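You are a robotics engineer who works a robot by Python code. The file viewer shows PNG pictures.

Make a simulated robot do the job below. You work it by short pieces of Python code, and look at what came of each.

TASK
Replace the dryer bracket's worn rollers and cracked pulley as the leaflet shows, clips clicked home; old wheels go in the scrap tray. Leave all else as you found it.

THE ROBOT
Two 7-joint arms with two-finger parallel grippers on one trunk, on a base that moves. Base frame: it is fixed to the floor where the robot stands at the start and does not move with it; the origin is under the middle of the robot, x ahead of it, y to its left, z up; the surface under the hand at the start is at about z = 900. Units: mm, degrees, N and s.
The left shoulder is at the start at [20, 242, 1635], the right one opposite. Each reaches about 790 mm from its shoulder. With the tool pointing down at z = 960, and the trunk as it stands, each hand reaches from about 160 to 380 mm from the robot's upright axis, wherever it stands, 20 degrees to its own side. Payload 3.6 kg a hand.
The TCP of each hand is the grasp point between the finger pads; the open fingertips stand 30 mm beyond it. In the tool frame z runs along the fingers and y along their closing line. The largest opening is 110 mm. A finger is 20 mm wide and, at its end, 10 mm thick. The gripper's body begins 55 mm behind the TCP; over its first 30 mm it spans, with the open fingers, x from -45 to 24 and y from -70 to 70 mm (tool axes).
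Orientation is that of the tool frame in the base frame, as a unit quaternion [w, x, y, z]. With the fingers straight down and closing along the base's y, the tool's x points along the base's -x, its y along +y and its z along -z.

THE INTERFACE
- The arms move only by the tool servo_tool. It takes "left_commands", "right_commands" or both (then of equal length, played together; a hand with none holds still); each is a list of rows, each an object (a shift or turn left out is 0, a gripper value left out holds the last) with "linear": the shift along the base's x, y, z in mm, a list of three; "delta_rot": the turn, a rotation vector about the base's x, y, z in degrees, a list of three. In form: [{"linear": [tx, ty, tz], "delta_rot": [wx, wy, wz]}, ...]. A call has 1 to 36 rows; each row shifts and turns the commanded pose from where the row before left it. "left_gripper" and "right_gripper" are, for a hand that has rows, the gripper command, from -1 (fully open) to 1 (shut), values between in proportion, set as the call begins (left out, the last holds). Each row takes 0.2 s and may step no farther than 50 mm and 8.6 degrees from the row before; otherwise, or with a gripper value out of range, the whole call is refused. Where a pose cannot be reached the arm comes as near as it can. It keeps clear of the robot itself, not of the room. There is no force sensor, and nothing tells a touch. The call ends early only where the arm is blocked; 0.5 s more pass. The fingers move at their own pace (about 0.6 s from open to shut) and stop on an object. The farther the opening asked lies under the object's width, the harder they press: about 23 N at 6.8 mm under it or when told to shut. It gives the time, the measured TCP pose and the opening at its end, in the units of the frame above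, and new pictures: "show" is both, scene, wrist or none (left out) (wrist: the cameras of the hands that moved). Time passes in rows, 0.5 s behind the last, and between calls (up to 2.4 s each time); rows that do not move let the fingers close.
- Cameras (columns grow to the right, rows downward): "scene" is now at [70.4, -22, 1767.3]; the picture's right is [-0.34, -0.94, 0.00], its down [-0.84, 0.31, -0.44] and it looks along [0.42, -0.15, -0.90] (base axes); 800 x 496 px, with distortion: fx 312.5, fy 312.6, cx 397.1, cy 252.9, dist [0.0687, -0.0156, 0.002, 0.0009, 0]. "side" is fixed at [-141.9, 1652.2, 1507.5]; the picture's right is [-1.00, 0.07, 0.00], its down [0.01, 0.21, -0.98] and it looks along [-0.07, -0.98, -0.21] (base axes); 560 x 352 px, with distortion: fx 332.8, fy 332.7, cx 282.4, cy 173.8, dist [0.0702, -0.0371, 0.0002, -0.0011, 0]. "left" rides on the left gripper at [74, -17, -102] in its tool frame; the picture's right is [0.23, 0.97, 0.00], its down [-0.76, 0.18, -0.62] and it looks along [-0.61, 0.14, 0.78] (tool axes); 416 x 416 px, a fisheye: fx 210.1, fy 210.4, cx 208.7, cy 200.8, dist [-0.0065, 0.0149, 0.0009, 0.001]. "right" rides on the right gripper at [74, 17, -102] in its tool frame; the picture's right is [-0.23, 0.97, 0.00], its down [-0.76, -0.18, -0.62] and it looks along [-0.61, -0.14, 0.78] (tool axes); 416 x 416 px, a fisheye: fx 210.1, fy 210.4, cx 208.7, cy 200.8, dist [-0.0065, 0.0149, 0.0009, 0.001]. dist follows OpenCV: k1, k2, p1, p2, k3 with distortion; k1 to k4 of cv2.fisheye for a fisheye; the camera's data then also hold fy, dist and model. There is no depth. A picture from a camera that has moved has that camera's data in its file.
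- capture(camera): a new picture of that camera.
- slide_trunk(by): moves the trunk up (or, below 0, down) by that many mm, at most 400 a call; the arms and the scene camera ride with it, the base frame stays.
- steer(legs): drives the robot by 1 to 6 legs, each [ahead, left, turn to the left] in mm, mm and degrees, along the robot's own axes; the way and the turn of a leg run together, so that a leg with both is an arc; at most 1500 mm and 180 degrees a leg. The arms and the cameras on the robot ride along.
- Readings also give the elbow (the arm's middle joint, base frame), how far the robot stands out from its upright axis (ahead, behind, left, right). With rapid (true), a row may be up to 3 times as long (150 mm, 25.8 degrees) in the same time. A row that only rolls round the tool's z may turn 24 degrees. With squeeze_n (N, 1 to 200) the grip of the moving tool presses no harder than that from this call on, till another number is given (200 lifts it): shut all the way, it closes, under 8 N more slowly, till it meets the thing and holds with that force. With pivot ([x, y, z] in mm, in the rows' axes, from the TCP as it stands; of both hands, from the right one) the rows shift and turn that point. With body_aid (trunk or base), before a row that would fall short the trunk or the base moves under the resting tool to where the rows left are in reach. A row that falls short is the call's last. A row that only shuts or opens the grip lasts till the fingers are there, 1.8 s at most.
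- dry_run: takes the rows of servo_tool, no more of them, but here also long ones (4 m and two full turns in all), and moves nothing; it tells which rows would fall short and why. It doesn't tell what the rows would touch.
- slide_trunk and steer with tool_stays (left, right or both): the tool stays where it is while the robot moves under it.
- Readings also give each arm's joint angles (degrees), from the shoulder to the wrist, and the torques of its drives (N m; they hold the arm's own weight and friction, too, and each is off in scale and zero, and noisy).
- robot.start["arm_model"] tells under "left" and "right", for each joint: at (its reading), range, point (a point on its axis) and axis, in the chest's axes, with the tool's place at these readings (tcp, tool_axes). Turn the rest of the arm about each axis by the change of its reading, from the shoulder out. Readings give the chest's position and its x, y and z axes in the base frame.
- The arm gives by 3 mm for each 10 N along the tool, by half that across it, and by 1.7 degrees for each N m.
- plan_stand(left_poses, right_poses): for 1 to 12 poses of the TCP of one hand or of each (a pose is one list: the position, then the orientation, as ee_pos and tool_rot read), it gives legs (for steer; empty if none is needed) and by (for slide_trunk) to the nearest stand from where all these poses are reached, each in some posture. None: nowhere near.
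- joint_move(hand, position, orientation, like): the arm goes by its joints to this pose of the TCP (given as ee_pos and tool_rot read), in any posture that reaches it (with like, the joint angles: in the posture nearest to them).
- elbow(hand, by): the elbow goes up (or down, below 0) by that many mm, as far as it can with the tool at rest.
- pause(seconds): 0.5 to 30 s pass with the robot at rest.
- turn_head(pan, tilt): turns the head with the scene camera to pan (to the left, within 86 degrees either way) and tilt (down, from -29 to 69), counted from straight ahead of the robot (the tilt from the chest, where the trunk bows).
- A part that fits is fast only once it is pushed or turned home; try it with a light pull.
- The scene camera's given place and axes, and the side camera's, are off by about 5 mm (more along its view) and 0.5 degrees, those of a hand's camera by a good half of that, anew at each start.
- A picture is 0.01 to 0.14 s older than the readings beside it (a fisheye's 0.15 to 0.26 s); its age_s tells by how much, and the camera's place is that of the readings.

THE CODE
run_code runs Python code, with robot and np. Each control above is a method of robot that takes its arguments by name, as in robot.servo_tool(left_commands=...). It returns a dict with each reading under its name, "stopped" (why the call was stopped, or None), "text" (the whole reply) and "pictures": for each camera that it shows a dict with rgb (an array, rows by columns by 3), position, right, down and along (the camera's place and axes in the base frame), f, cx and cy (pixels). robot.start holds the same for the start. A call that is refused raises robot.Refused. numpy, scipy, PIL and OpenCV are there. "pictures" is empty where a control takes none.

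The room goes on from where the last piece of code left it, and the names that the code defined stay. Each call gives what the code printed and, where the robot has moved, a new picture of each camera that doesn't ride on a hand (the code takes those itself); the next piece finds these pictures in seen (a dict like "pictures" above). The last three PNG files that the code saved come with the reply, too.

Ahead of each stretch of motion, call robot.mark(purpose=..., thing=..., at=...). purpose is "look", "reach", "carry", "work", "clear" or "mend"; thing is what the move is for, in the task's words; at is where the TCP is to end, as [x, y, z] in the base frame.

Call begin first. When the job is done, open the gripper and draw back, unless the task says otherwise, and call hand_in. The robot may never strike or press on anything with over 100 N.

Request:
begin()

```text
The code runs in /workdir/runs/start0.
time_s: 0.0
left_ee_pos: [392.6, 127.8, 1179.7]
left_tool_rot: [0.0, -0.001, 1.0, 0.0]
left_gripper_width: 110.0
left_joint angles: [12.4, -5.2, -15.2, 88.7, 43.9, -127.7, 61.1]
left_joint torques: [10.7, -3.95, -0.19, 4.4, 0.02, -0.01, -0.06]
left_elbow: [113.4, 207.6, 1338.4]
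right_ee_pos: [361.6, -195.9, 1140.0]
right_tool_rot: [0.0, 0.0, 1.0, 0.0]
right_gripper_width: 110.2
right_joint angles: [5.2, 2.6, -10.9, 91.8, 43.9, -119.0, 51.4]
right_joint torques: [9.76, -0.12, 0.67, 6.58, -0.07, -0.07, -0.02]
right_elbow: [74.2, -249.1, 1325.8]
trunk travel left (down, up): [-748.0, 15.0]
robot x, y, heading: [0.8, -1.2, -0.0]
stands out: [449.0, 299.0, 300.0, 304.0]
chest position: [0.9, 0.1, 1634.8]
chest axes: [[1.0, 0.0, 0.0001], [0.0, 1.0, 0.0], [-0.0001, 0.0, 1.0]]
head pan, tilt: [-20.1, 63.6]
at 0 s; pictures: scene, side
```

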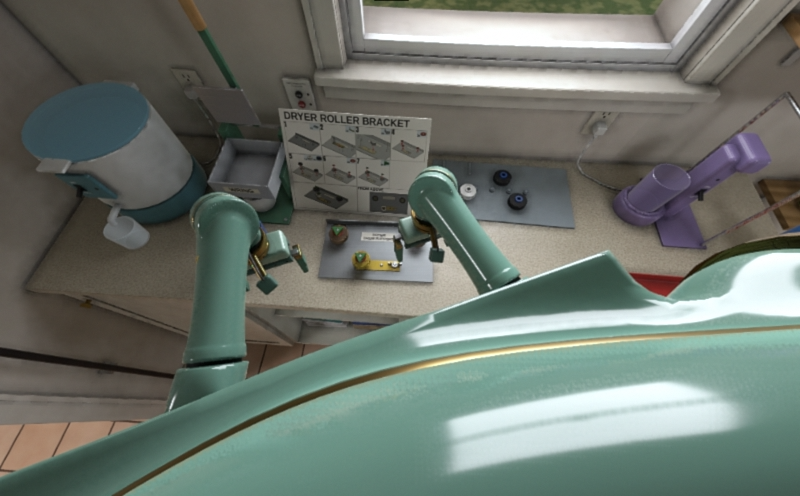

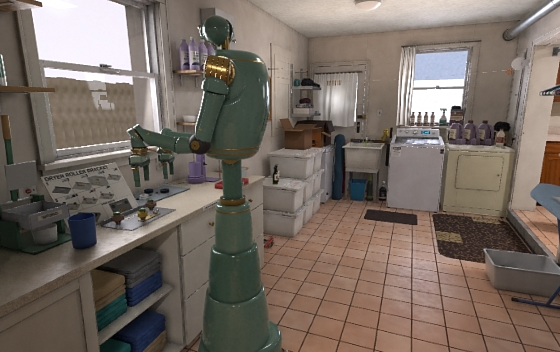

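```python
from PIL import Image
import cv2, json
print(robot.start.keys())
print({k:v for k,v in robot.start.items() if k not in ('pictures','text')})
P={}
for c in ['scene','side','left','right']:
    r=robot.capture(camera=c)
    P[c]=r['pictures'][c]
    print(c,{k:v for k,v in P[c].items() if k!='rgb'})
def save(img,name,scale=1,box=None):
    im=Image.fromarray(img)
    if box: im=im.crop(box)
    im=im.resize((int(im.width*scale),int(im.height*scale)),Image.BICUBIC)
    im.save(name)
save(P['scene']['rgb'],'s.png',4,(260,90,600,300))
save(P['left']['rgb'],'l.png',2)
save(P['right']['rgb'],'r.png',2)
```

```text
dict_keys(['stopped', 'text', 'time_s', 'left_ee_pos', 'left_tool_rot', 'left_gripper_width', 'left_joint angles', 'left_joint torques', 'left_elbow', 'right_ee_pos', 'right_tool_rot', 'right_gripper_width', 'right_joint angles', 'right_joint torques', 'right_elbow', 'trunk travel left (down, up)', 'robot x, y, heading', 'stands out', 'chest position', 'chest axes', 'head pan, tilt', 'pictures', 'arm_model'])
{'stopped': None, 'time_s': 0.0, 'left_ee_pos': [392.6, 127.8, 1179.7], 'left_tool_rot': [0.0, -0.001, 1.0, 0.0], 'left_gripper_width': 110.0, 'left_joint angles': [12.4, -5.2, -15.2, 88.7, 43.9, -127.7, 61.1], 'left_joint torques': [10.7, -3.95, -0.19, 4.4, 0.02, -0.01, -0.06], 'left_elbow': [113.4, 207.6, 1338.4], 'right_ee_pos': [361.6, -195.9, 1140.0], 'right_tool_rot': [0.0, 0.0, 1.0, 0.0], 'right_gripper_width': 110.2, 'right_joint angles': [5.2, 2.6, -10.9, 91.8, 43.9, -119.0, 51.4], 'right_joint torques': [9.76, -0.12, 0.67, 6.58, -0.07, -0.07, -0.02], 'right_elbow': [74.2, -249.1, 1325.8], 'trunk travel left (down, up)': [-748.0, 15.0], 'robot x, y, heading': [0.8, -1.2, -0.0], 'stands out': [449.0, 299.0, 300.0, 304.0], 'chest position': [0.9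, 0.1, 1634.8], 'chest axes': [[1.0, 0.0, 0.0001], [0.0, 1.0, 0.0], [-0.0001, 0.0, 1.0]], 'head pan, tilt': [-20.1, 63.6], 'arm_model': {'left': {'at': [12.39, -5.16, -15.19, 88.71, 43.88, -127.73, 61.14], 'range': [[-66.0, 170.0], [-23.0, 147.0], [-147.0, 147.0], [2.0, 144.0], [-164.0, 164.0], [-164.0, 164.0], [-172.0, 172.0]], 'point': [[19.5, 173.7, 0.3], [19.5, 241.8, 0.2], [39.6, 233.4, -90.8], [113.6, 206.1, -296.5], [206.1, 179.4, -305.8], [390.6, 127.9, -265.0], [390.6, 128.0, -320.0]], 'axis': [[0.0, -1.0, 0.0], [0.9766, 0.0, 0.2149], [-0.214, 0.0899, 0.9727], [-0.2745, -0.9612, 0.0284], [-0.942, 0.2629, -0.2085], [-0.7583, -0.418, 0.5003], [0.0002, -0.0001, 1.0]], 'slides': [False, False, False, False, False, False, False], 'tcp': [390.5, 128.0, -455.0], 'tool_axes': [[-1.0, 0.0, 0.0002], [0.0, 1.0, 0.0001], [-0.0002, 0.0001, -1.0]]}, 'right': {'at': [5.21, 2.6, -10.91, 91.84, 43.88, -118.97, 51.37], 'range': [[-66.0, 170.0], [-23.0, 147.0], [-147.0, 147.0], [2.0, 144.0], [-164.0, 164.0], [-164.0, 164.0], [-172.0, 172.0]], 'point': [[19.5, -173.6, 0.3], [19.5, -241.7, 0.3], [28.1, -245.9, -92.8], [76.5, -250.3, -307.8], [169.9, -233.9, -326.3], [360.9, -196.6, -304.2], [360.9, -196.6, -359.2]], 'axis': [[0.0, -1.0, 0.0], [-0.9958, 0.0, -0.0911], [0.091, -0.0454, -0.9948], [0.1845, -0.9809, 0.0617], [0.9752, 0.1905, 0.1128], [0.6764, -0.5405, -0.5003], [-0.0002, 0.0001, -1.0]], 'slides': [False, False, False, False, False, False, False], 'tcp': [360.9, -196.6, -494.2], 'tool_axes': [[-1.0, -0.0001, 0.0002], [-0.0001, 1.0, 0.0001], [-0.0002, 0.0001, -1.0]]}}}
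scene {'position': array([  70.4,  -22. , 1767.3]), 'right': array([-3.431e-01, -9.393e-01,  1.000e-04]), 'down': array([-0.8415,  0.3074, -0.4442]), 'along': array([ 0.4173, -0.1525, -0.8959]), 'f': 312.5, 'cx': 397.1, 'cy': 252.9, 'fy': 312.6, 'dist': array([ 0.0687, -0.0156,  0.002 ,  0.0009,  0.    ]), 'model': 'radial', 'age_s': 0.015}
side {'position': array([-141.9, 1652.2, 1507.5]), 'right': array([-0.9978,  0.0665,  0.    ]), 'down': array([ 0.0137,  0.2053, -0.9786]), 'along': array([-0.065 , -0.9764, -0.2057]), 'f': 332.8, 'cx': 282.4, 'cy': 173.8, 'fy': 332.7, 'dist': array([ 0.0702, -0.0371,  0.0002, -0.0011,  0.    ]), 'model': 'radial', 'age_s': 0.038}
left {'position': array([ 316. ,  110.9, 1281.6]), 'right': array([-0.2293,  0.9734, -0.    ]), 'down': array([0.7619, 0.1795, 0.6224]), 'along': array([ 0.6058,  0.1427, -0.7827]), 'f': 210.1, 'cx': 208.7, 'cy': 200.8, 'fy': 210.4, 'dist': array([-0.0065,  0.0149,  0.0009,  0.001 ]), 'model': 'fisheye', 'age_s': 0.176}
right {'position': array([ 287.6, -180.6, 1244. ]), 'right': array([2.258e-01, 9.742e-01, 5.000e-04]), 'down': array([ 0.763 , -0.1772,  0.6218]), 'along': array([ 0.6058, -0.1399, -0.7832]), 'f': 210.1, 'cx': 208.7, 'cy': 200.8, 'fy': 210.4, 'dist': array([-0.0065,  0.0149,  0.0009,  0.001 ]), 'model': 'fisheye', 'age_s': 0.196}
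at 0 s; pictures: s.png, l.png, r.png
```

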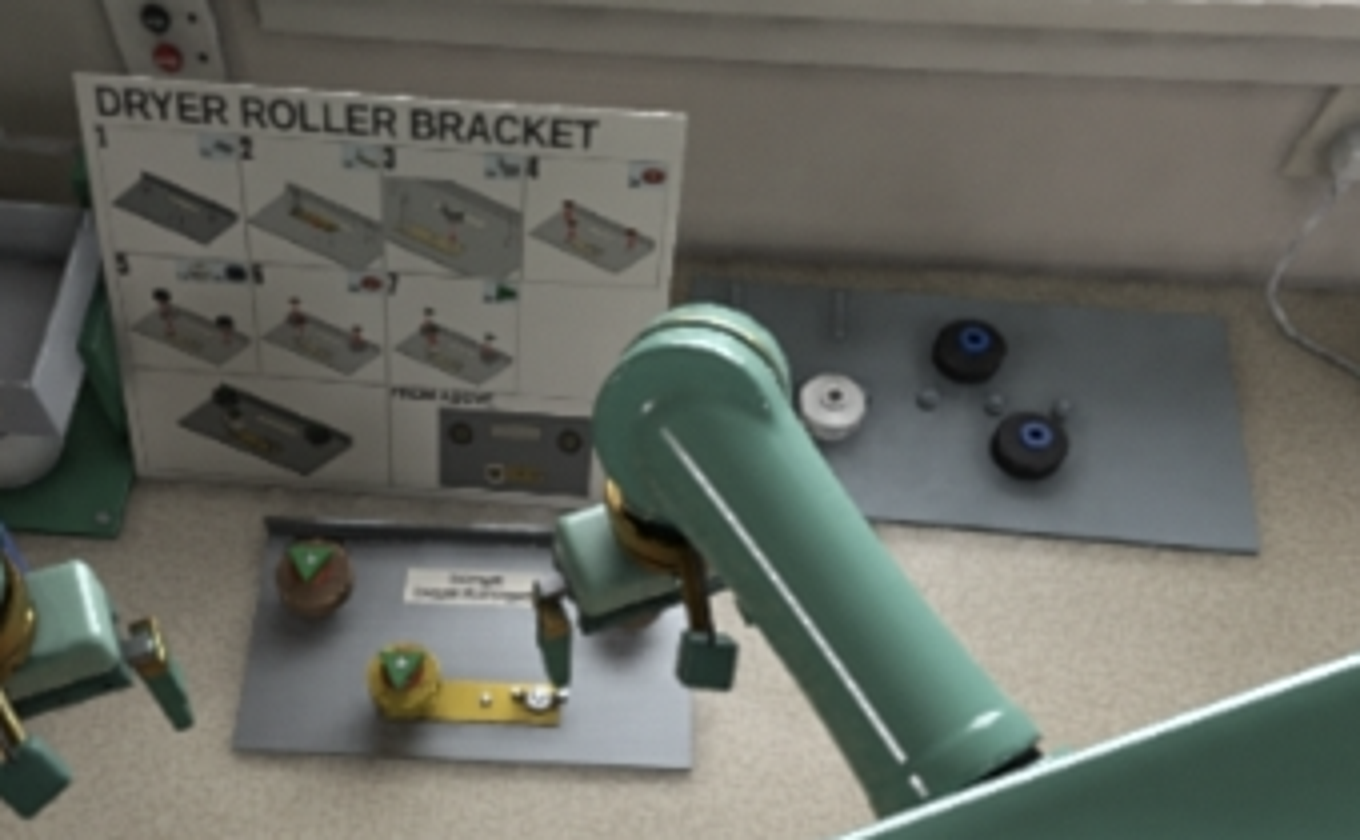

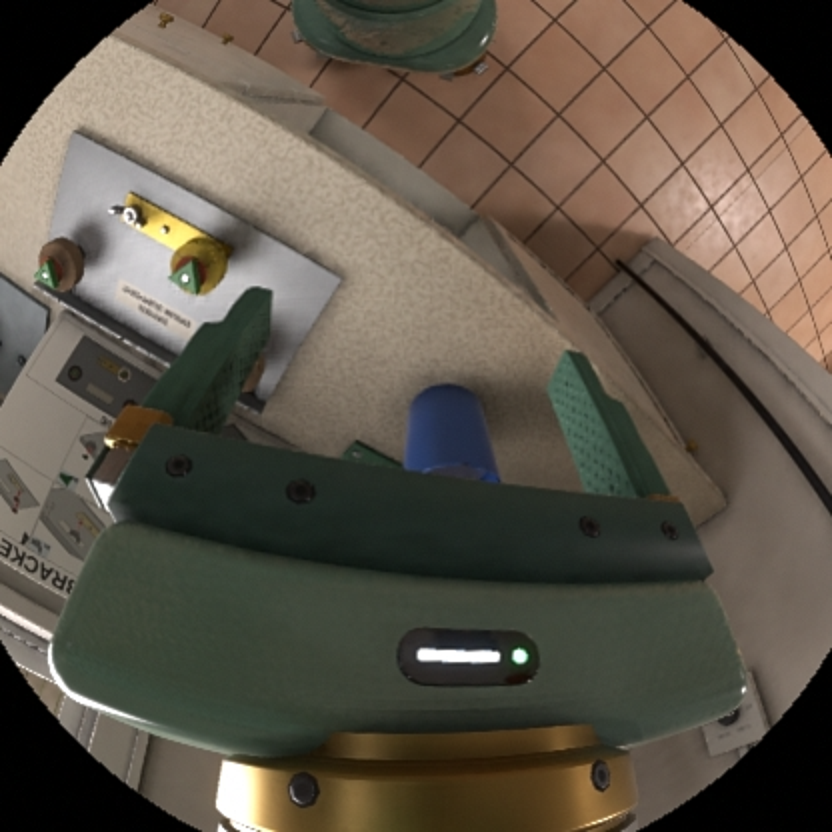

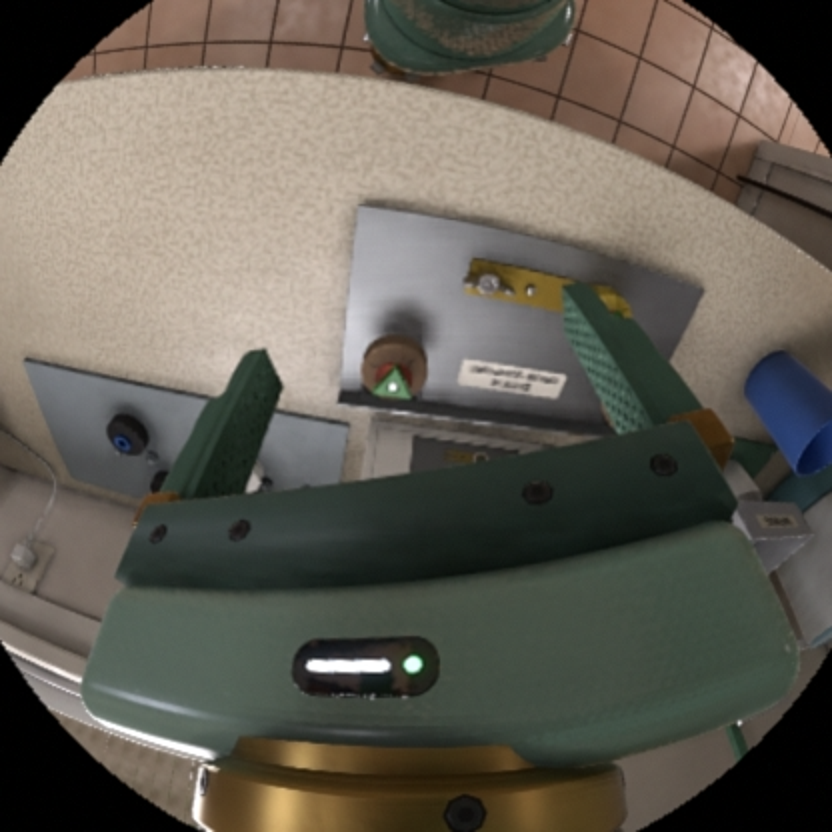

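```python
def avg(cam,n=6):
    ims=[];
    for i in range(n):
        p=robot.capture(camera=cam)['pictures'][cam]; ims.append(p['rgb'].astype(float))
    p=dict(p); p['rgb']=np.clip(np.mean(ims,0),0,255).astype(np.uint8); return p
S0=avg('scene'); L0=avg('left'); R0=avg('right'); D0=avg('side')
def save(img,name,scale=1,box=None,rot=0):
    im=Image.fromarray(img)
    if box: im=im.crop(box)
    im=im.resize((int(im.width*scale),int(im.height*scale)),Image.LANCZOS)
    if rot: im=im.rotate(rot,expand=True)
    im.save(name)
save(S0['rgb'],'s.png',9,(275,100,440,220))
save(D0['rgb'],'d.png',7,(0,130,210,270))
save(S0['rgb'],'s2.png',5,(180,110,460,300))
```

```text
at 0 s; pictures: s.png, d.png, s2.png
```

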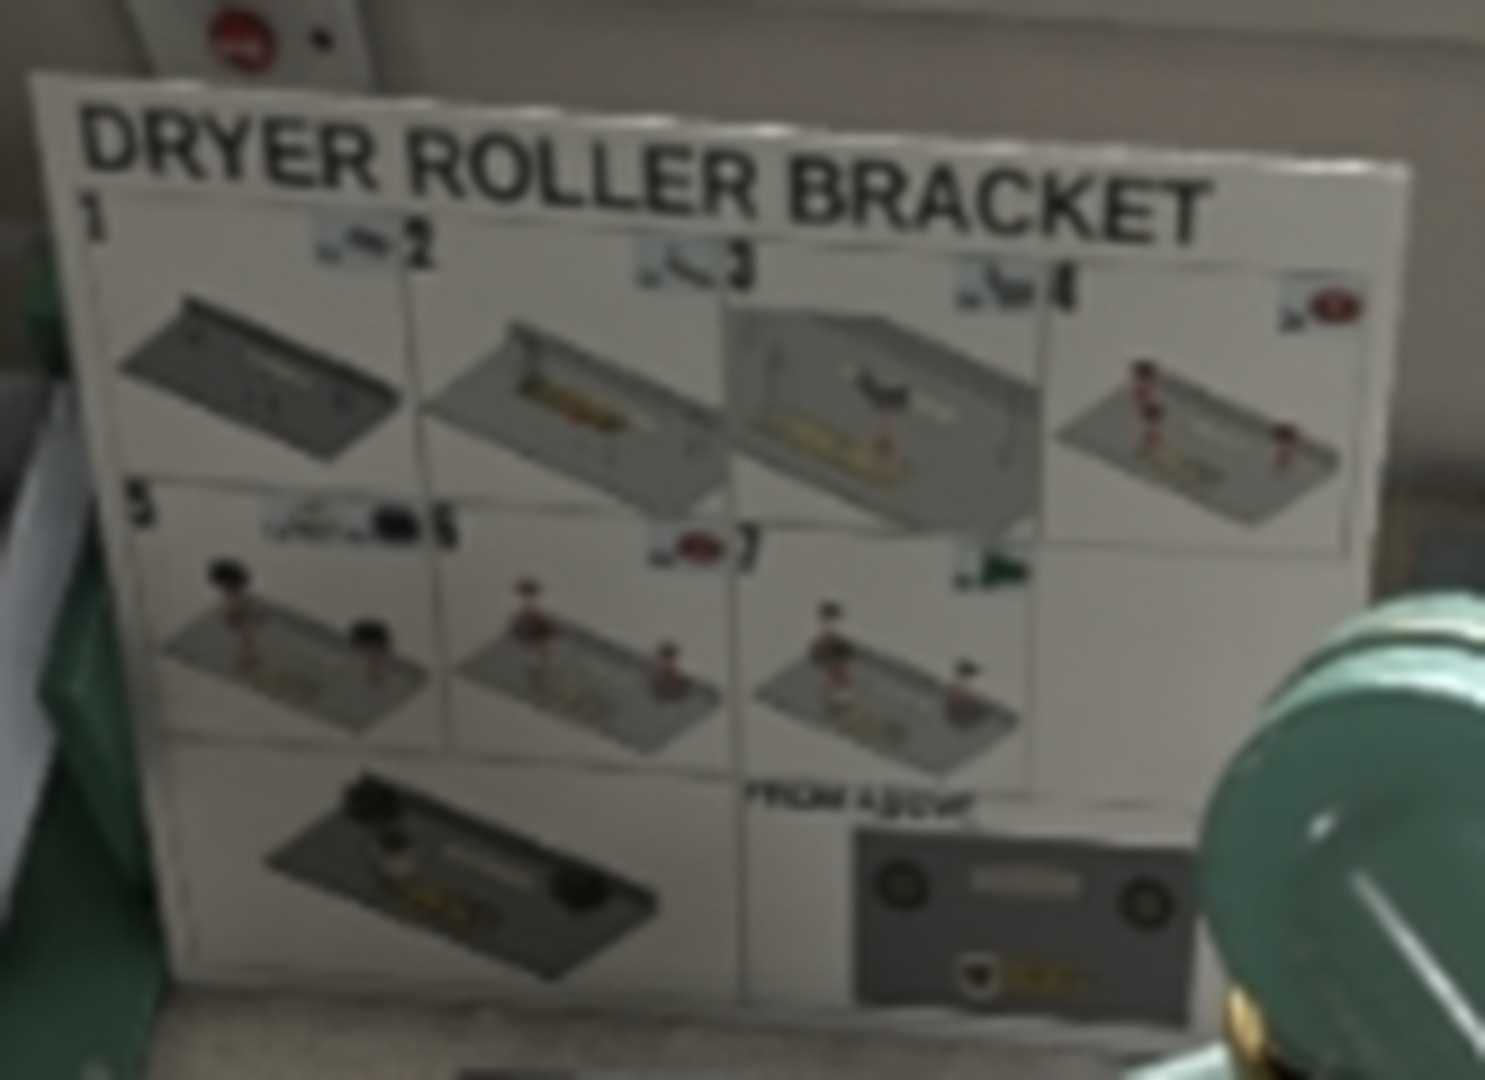

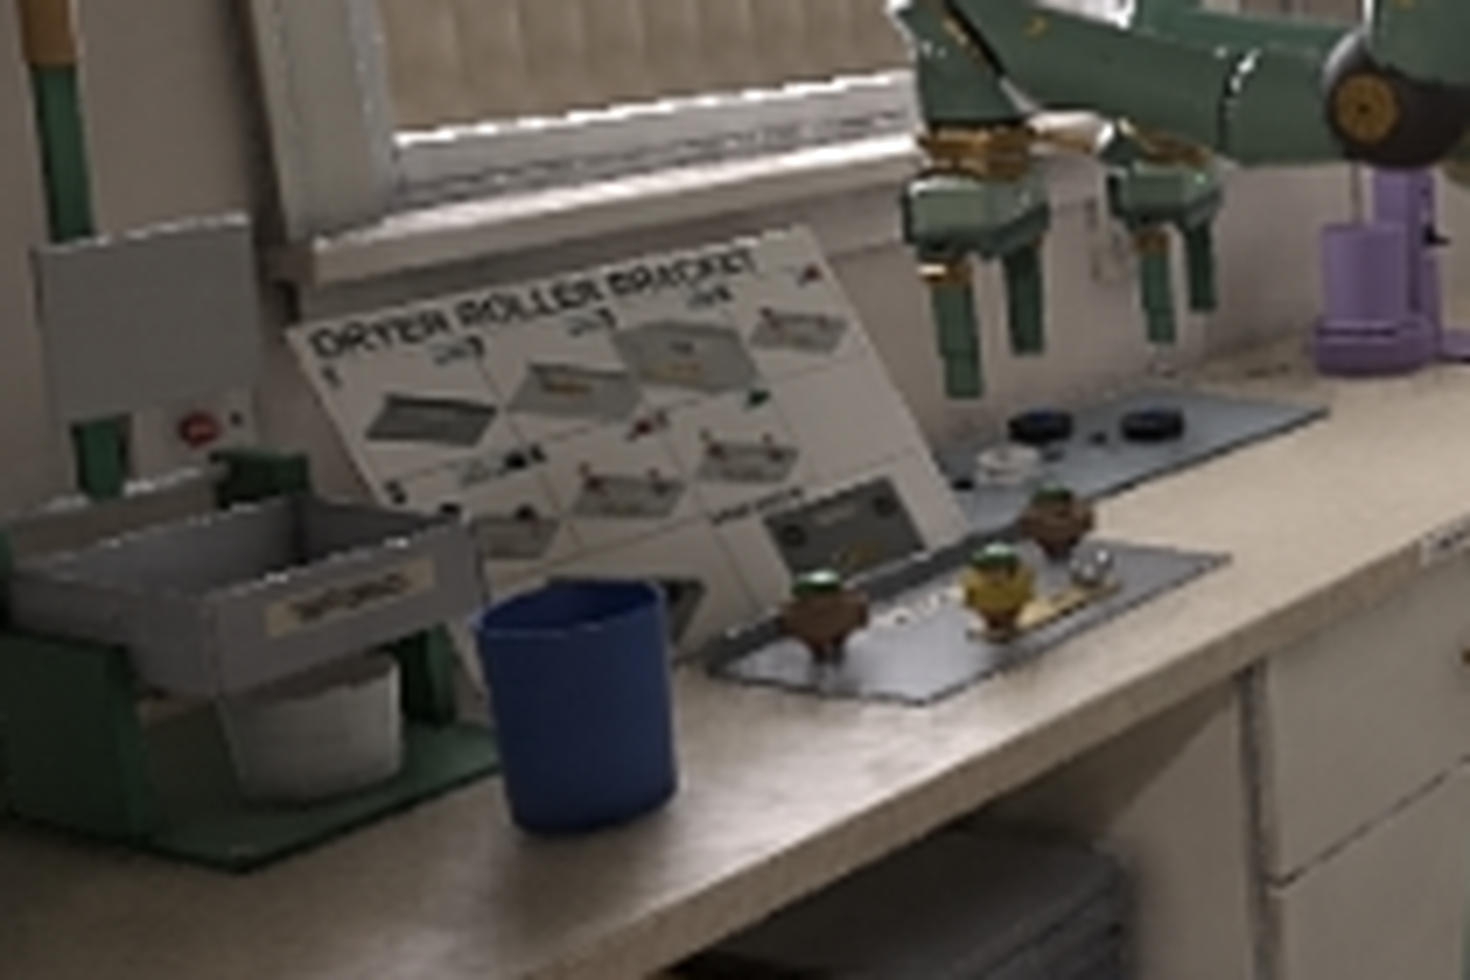

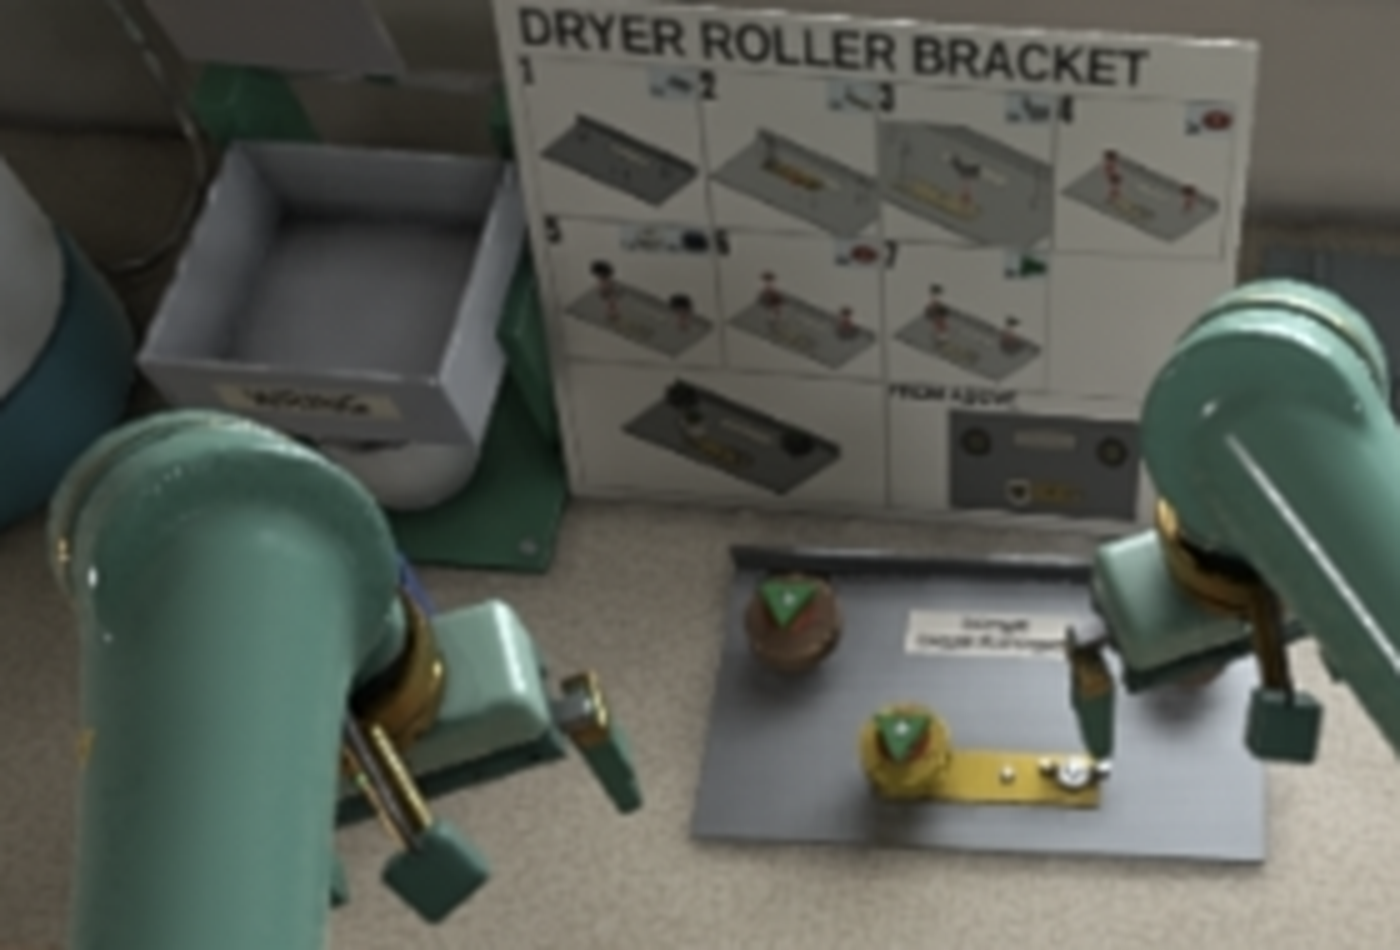

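```python
from scipy.spatial.transform import Rotation as Rot
def Kof(p): return np.array([[p['f'],0,p['cx']],[0,p['fy'],p['cy']],[0,0,1.]])
def Rof(p): return np.array([p['right'],p['down'],p['along']]).T
def ray(p,uv):
    uv=np.array(uv,float).reshape(-1,1,2)
    if p['model']=='fisheye':
        x=(uv[:,0,0]-p['cx'])/p['f']; y=(uv[:,0,1]-p['cy'])/p['fy']
        td=np.hypot(x,y); t=td.copy(); k=p['dist']
        for i in range(20):
            t=td/(1+k[0]*t**2+k[1]*t**4+k[2]*t**6+k[3]*t**8)
        s=np.sin(t)/np.maximum(td,1e-9)
        d=np.stack([x*s,y*s,np.cos(t)],1)
    else:
        n=cv2.undistortPoints(uv,Kof(p),np.array(p['dist']))[:,0]
        d=np.c_[n,np.ones(len(n))]
    d=d@Rof(p).T
    return d/np.linalg.norm(d,axis=1)[:,None]
def proj(p,X):
    X=np.array(X,float).reshape(-1,3); c=(X-p['position'])@Rof(p)
    k=p['dist']
    if p['model']=='fisheye':
        r=np.hypot(c[:,0],c[:,1]); t=np.arctan2(r,c[:,2])
        td=t*(1+k[0]*t**2+k[1]*t**4+k[2]*t**6+k[3]*t**8)
        return np.stack([p['cx']+p['f']*td*c[:,0]/np.maximum(r,1e-9),p['cy']+p['fy']*td*c[:,1]/np.maximum(r,1e-9)],1)
    x=c[:,0]/c[:,2]; y=c[:,1]/c[:,2]; r2=x*x+y*y
    g=1+k[0]*r2+k[1]*r2**2+k[4]*r2**3
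    xd=x*g+2*k[2]*x*y+k[3]*(r2+2*x*x); yd=y*g+k[2]*(r2+2*y*y)+2*k[3]*x*y
    return np.stack([p['cx']+p['f']*xd,p['cy']+p['fy']*yd],1)
def onz(p,uv,z):
    d=ray(p,uv); return p['position']+d*((z-p['position'][2])/d[:,2])[:,None]
def tri(obs):
    A=np.zeros((3,3));b=np.zeros(3)
    for p,uv in obs:
        d=ray(p,uv)[0]; M=np.eye(3)-np.outer(d,d); A+=M; b+=M@p['position']
    X=np.linalg.solve(A,b)
    return X,[np.round(proj(p,X)[0]-np.array(uv),1) for p,uv in obs]
def plane(p,o,ex,ey,w,h,s):
    # picture of a plane: centre o, picture right ex, picture down ey, w x h mm, s px/mm
    u=(np.arange(int(w*s))+.5)/s-w/2; v=(np.arange(int(h*s))+.5)/s-h/2
    U,V=np.meshgrid(u,v); X=np.array(o)+U[...,None]*np.array(ex)+V[...,None]*np.array(ey)
    q=proj(p,X.reshape(-1,3)).reshape(len(v),len(u),2).astype(np.float32)
    return cv2.remap(p['rgb'],q[...,0],q[...,1],cv2.INTER_CUBIC)
def top(p,cx,cy,z,w,h,s,grid=50):
    im=plane(p,[cx,cy,z],[0,-1,0],[-1,0,0],w,h,s).copy()
    if grid:
        for y in np.arange(np.ceil((cy-w/2)/grid)*grid,cy+w/2,grid):
            u=int((cy-y+w/2)*s); cv2.line(im,(u,0),(u,12),(255,0,0),1); cv2.putText(im,'%d'%y,(u-15,25),0,0.4,(255,255,0),1)
        for x in np.arange(np.ceil((cx-h/2)/grid)*grid,cx+h/2,grid):
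            v=int((cx-x+h/2)*s); cv2.line(im,(0,v),(12,v),(255,0,0),1); cv2.putText(im,'%d'%x,(14,v+4),0,0.4,(255,255,0),1)
            for y in np.arange(np.ceil((cy-w/2)/grid)*grid,cy+w/2,grid):
                u=int((cy-y+w/2)*s); cv2.circle(im,(u,v),1,(255,0,0),-1)
    return im
np.set_printoptions(precision=1,suppress=True)
Image.fromarray(top(S0,400,-250,900,1500,800,1,100)).save('t.png')
save(R0['rgb'],'r.png',6,(150,90,416,290))
save(L0['rgb'],'l.png',6,(0,50,200,310))
```

```text
at 0 s; pictures: t.png, r.png, l.png
```

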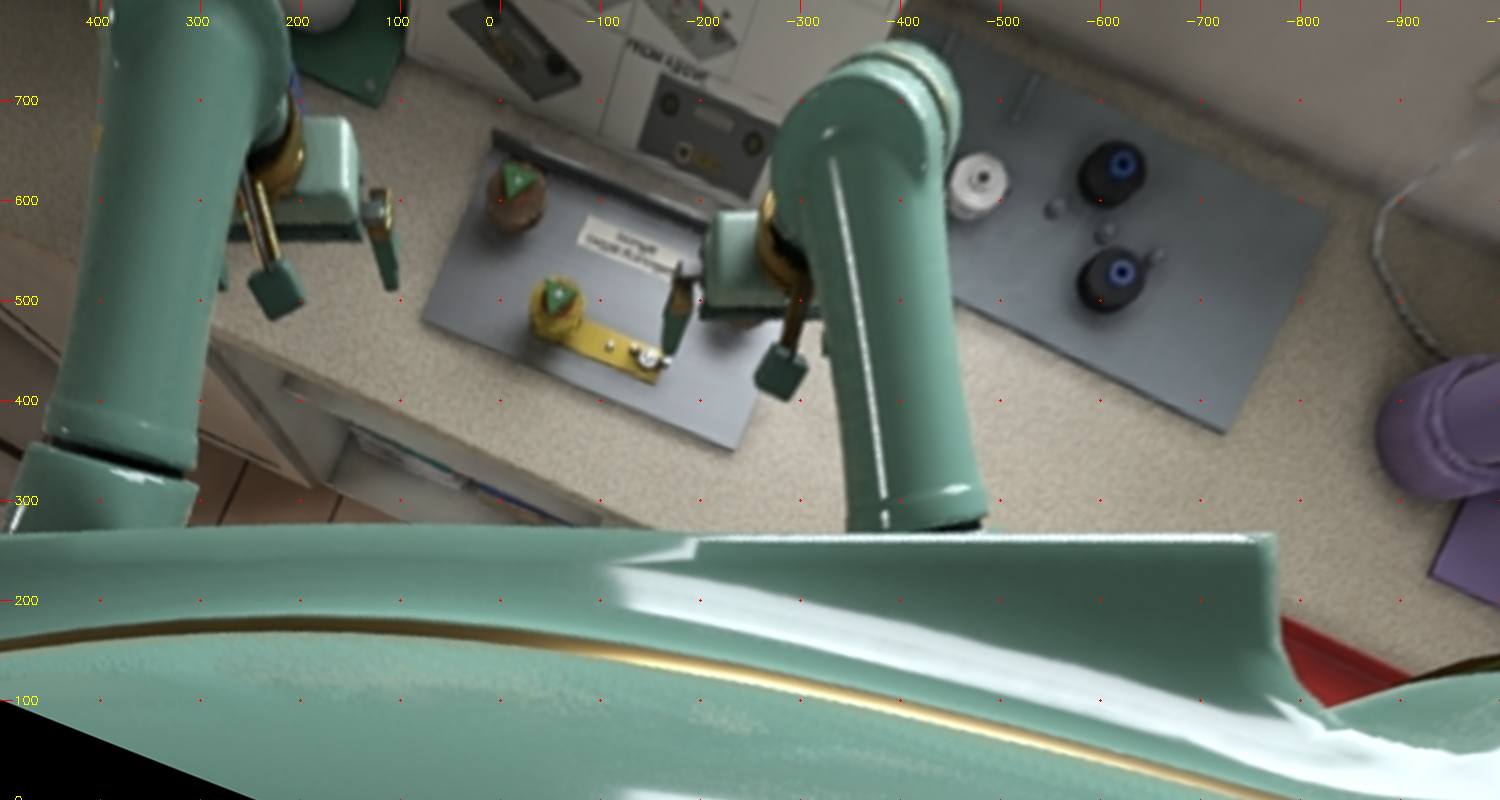

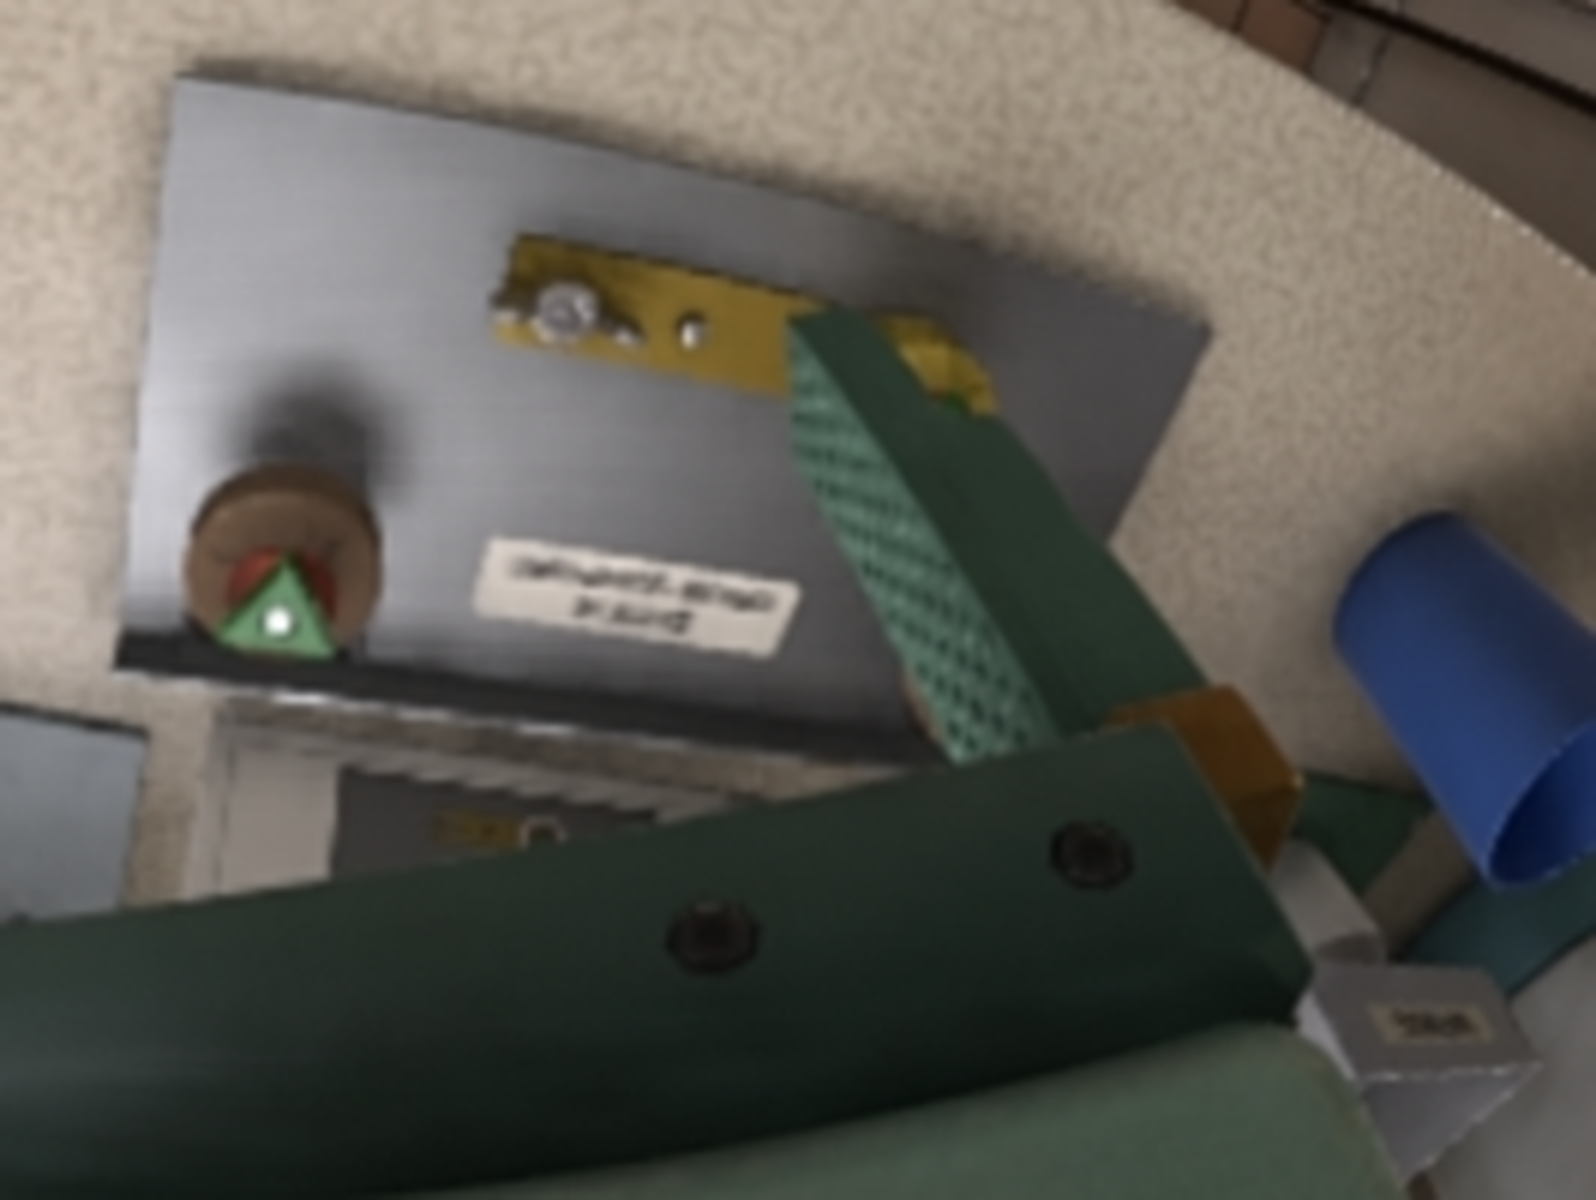

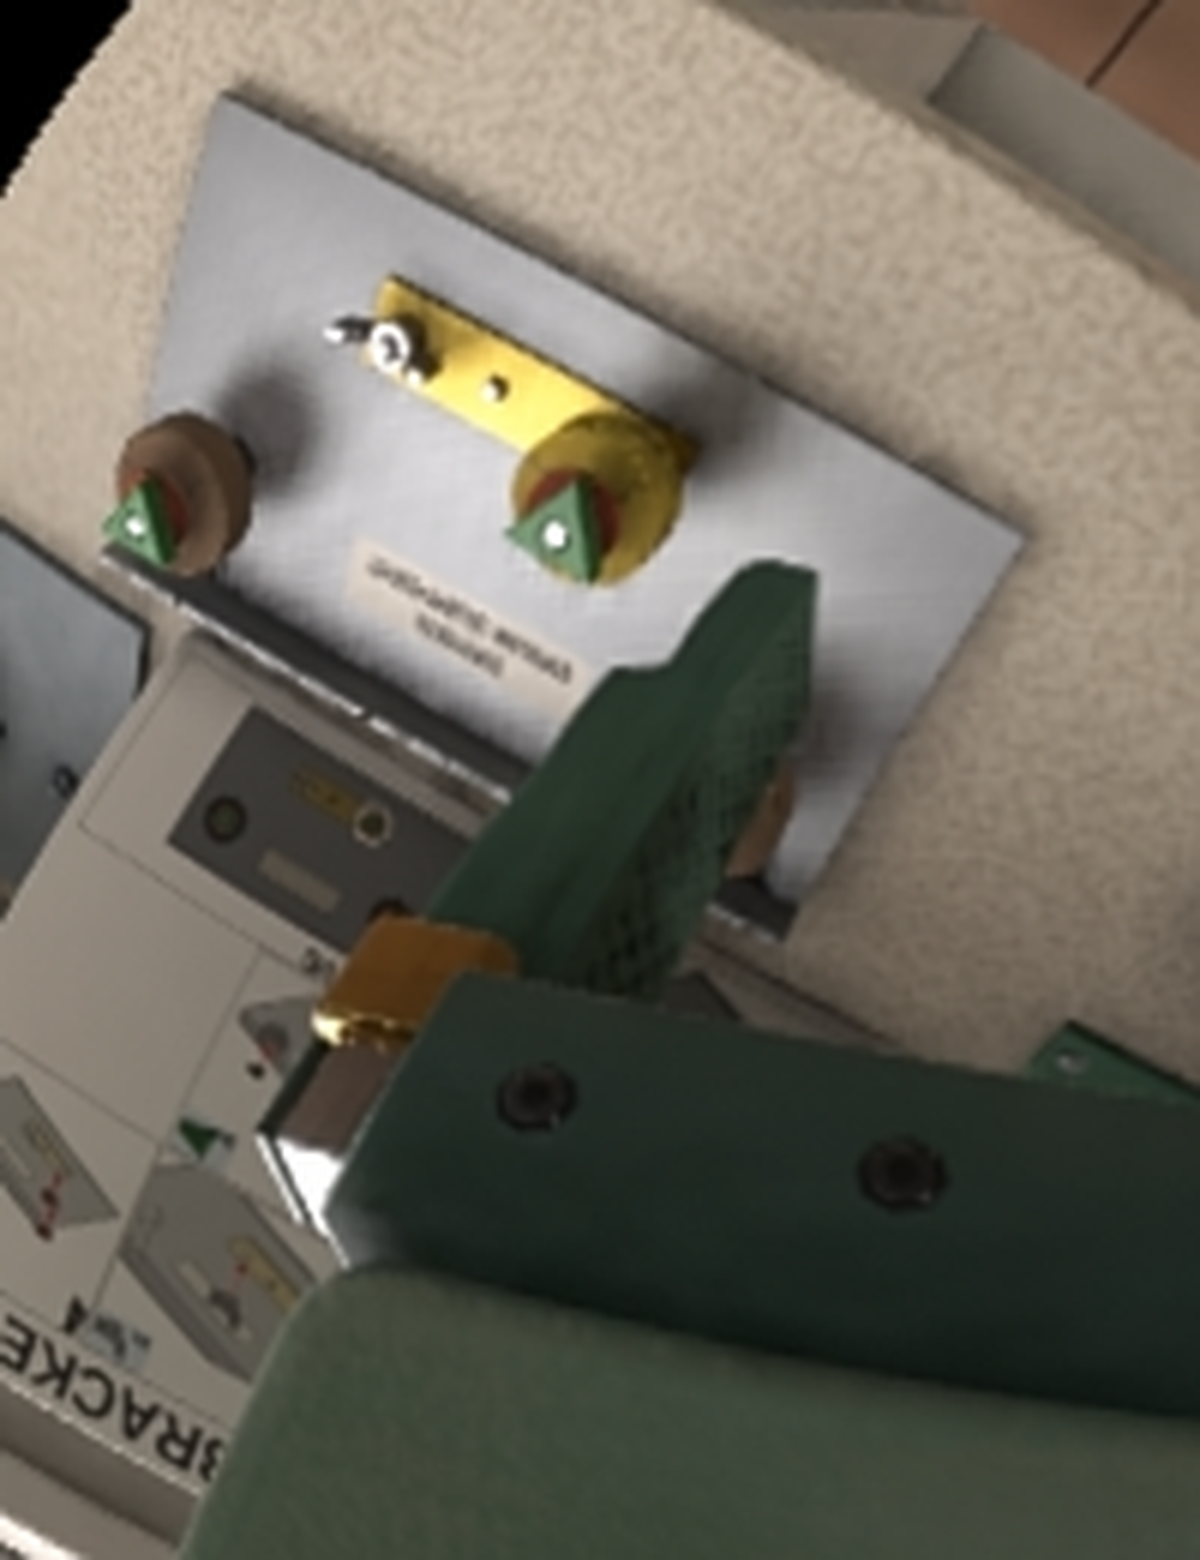

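```python
f=lambda u,v,x0,y0,s:(x0+u/s-.5,y0+v/s-.5)
# right roller axle top
print('Rroller',tri([(R0,f(279,621,150,90,6)),(L0,f(136,525,0,50,6))]))
print('pulley',tri([(S0,f(900,729,180,110,5)),(L0,f(557,535,0,50,6))]))
print('plate FR',tri([(S0,f(1263,860,180,110,5)),(L0,f(225,93,0,50,6)),(R0,f(178,75,150,90,6))]))
print('plate FL',tri([(S0,f(693,836,180,110,5)),(L0,f(1027,537,0,50,6)),(R0,f(1212,325,150,90,6))]))
print('wing',tri([(S0,f(1075,773,180,110,5)),(L0,f(392,347,0,50,6)),(R0,f(566,314,150,90,6))]))
print('Lroller',tri([(S0,f(788,598,180,110,5)),(D0,f(818,578,0,130,7))]))
print('pulley',tri([(S0,f(900,729,180,110,5)),(D0,f(997,550,0,130,7))]))
save(D0['rgb'],'d.png',8,(130,130,290,250))
save(S0['rgb'],'s.png',6,(560,100,800,320))
save(S0['rgb'],'s2.png',9,(420,145,590,240))
```

```text
Rroller (array([ 488.7, -249.1,  958.2]), [array([0. , 0.6]), array([ 0.2, -0.5])])
pulley (array([466.8, -54.7, 977.8]), [array([0. , 0.1]), array([-0.1,  0.3])])
plate FR (array([ 347. , -237.9,  902.9]), [array([1.6, 0.2]), array([-0. , -0.5]), array([3. , 1.2])])
plate FL (array([478.8,  75.4, 899.4]), [array([1.1, 0.4]), array([ 1.1, -0.1]), array([0.5, 1.3])])
wing (array([ 433.1, -150.5,  917.3]), [array([ 1.3, -0.2]), array([ 0.8, -0.5]), array([1.8, 0.8])])
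Lroller (array([578.1, -17.9, 970.6]), [array([-0.3, -0.6]), array([0.3, 0.1])])
pulley (array([468.5, -54.5, 977.4]), [array([-0.2, -0.3]), array([0.1, 0. ])])
at 0 s; pictures: d.png, s.png, s2.png
```

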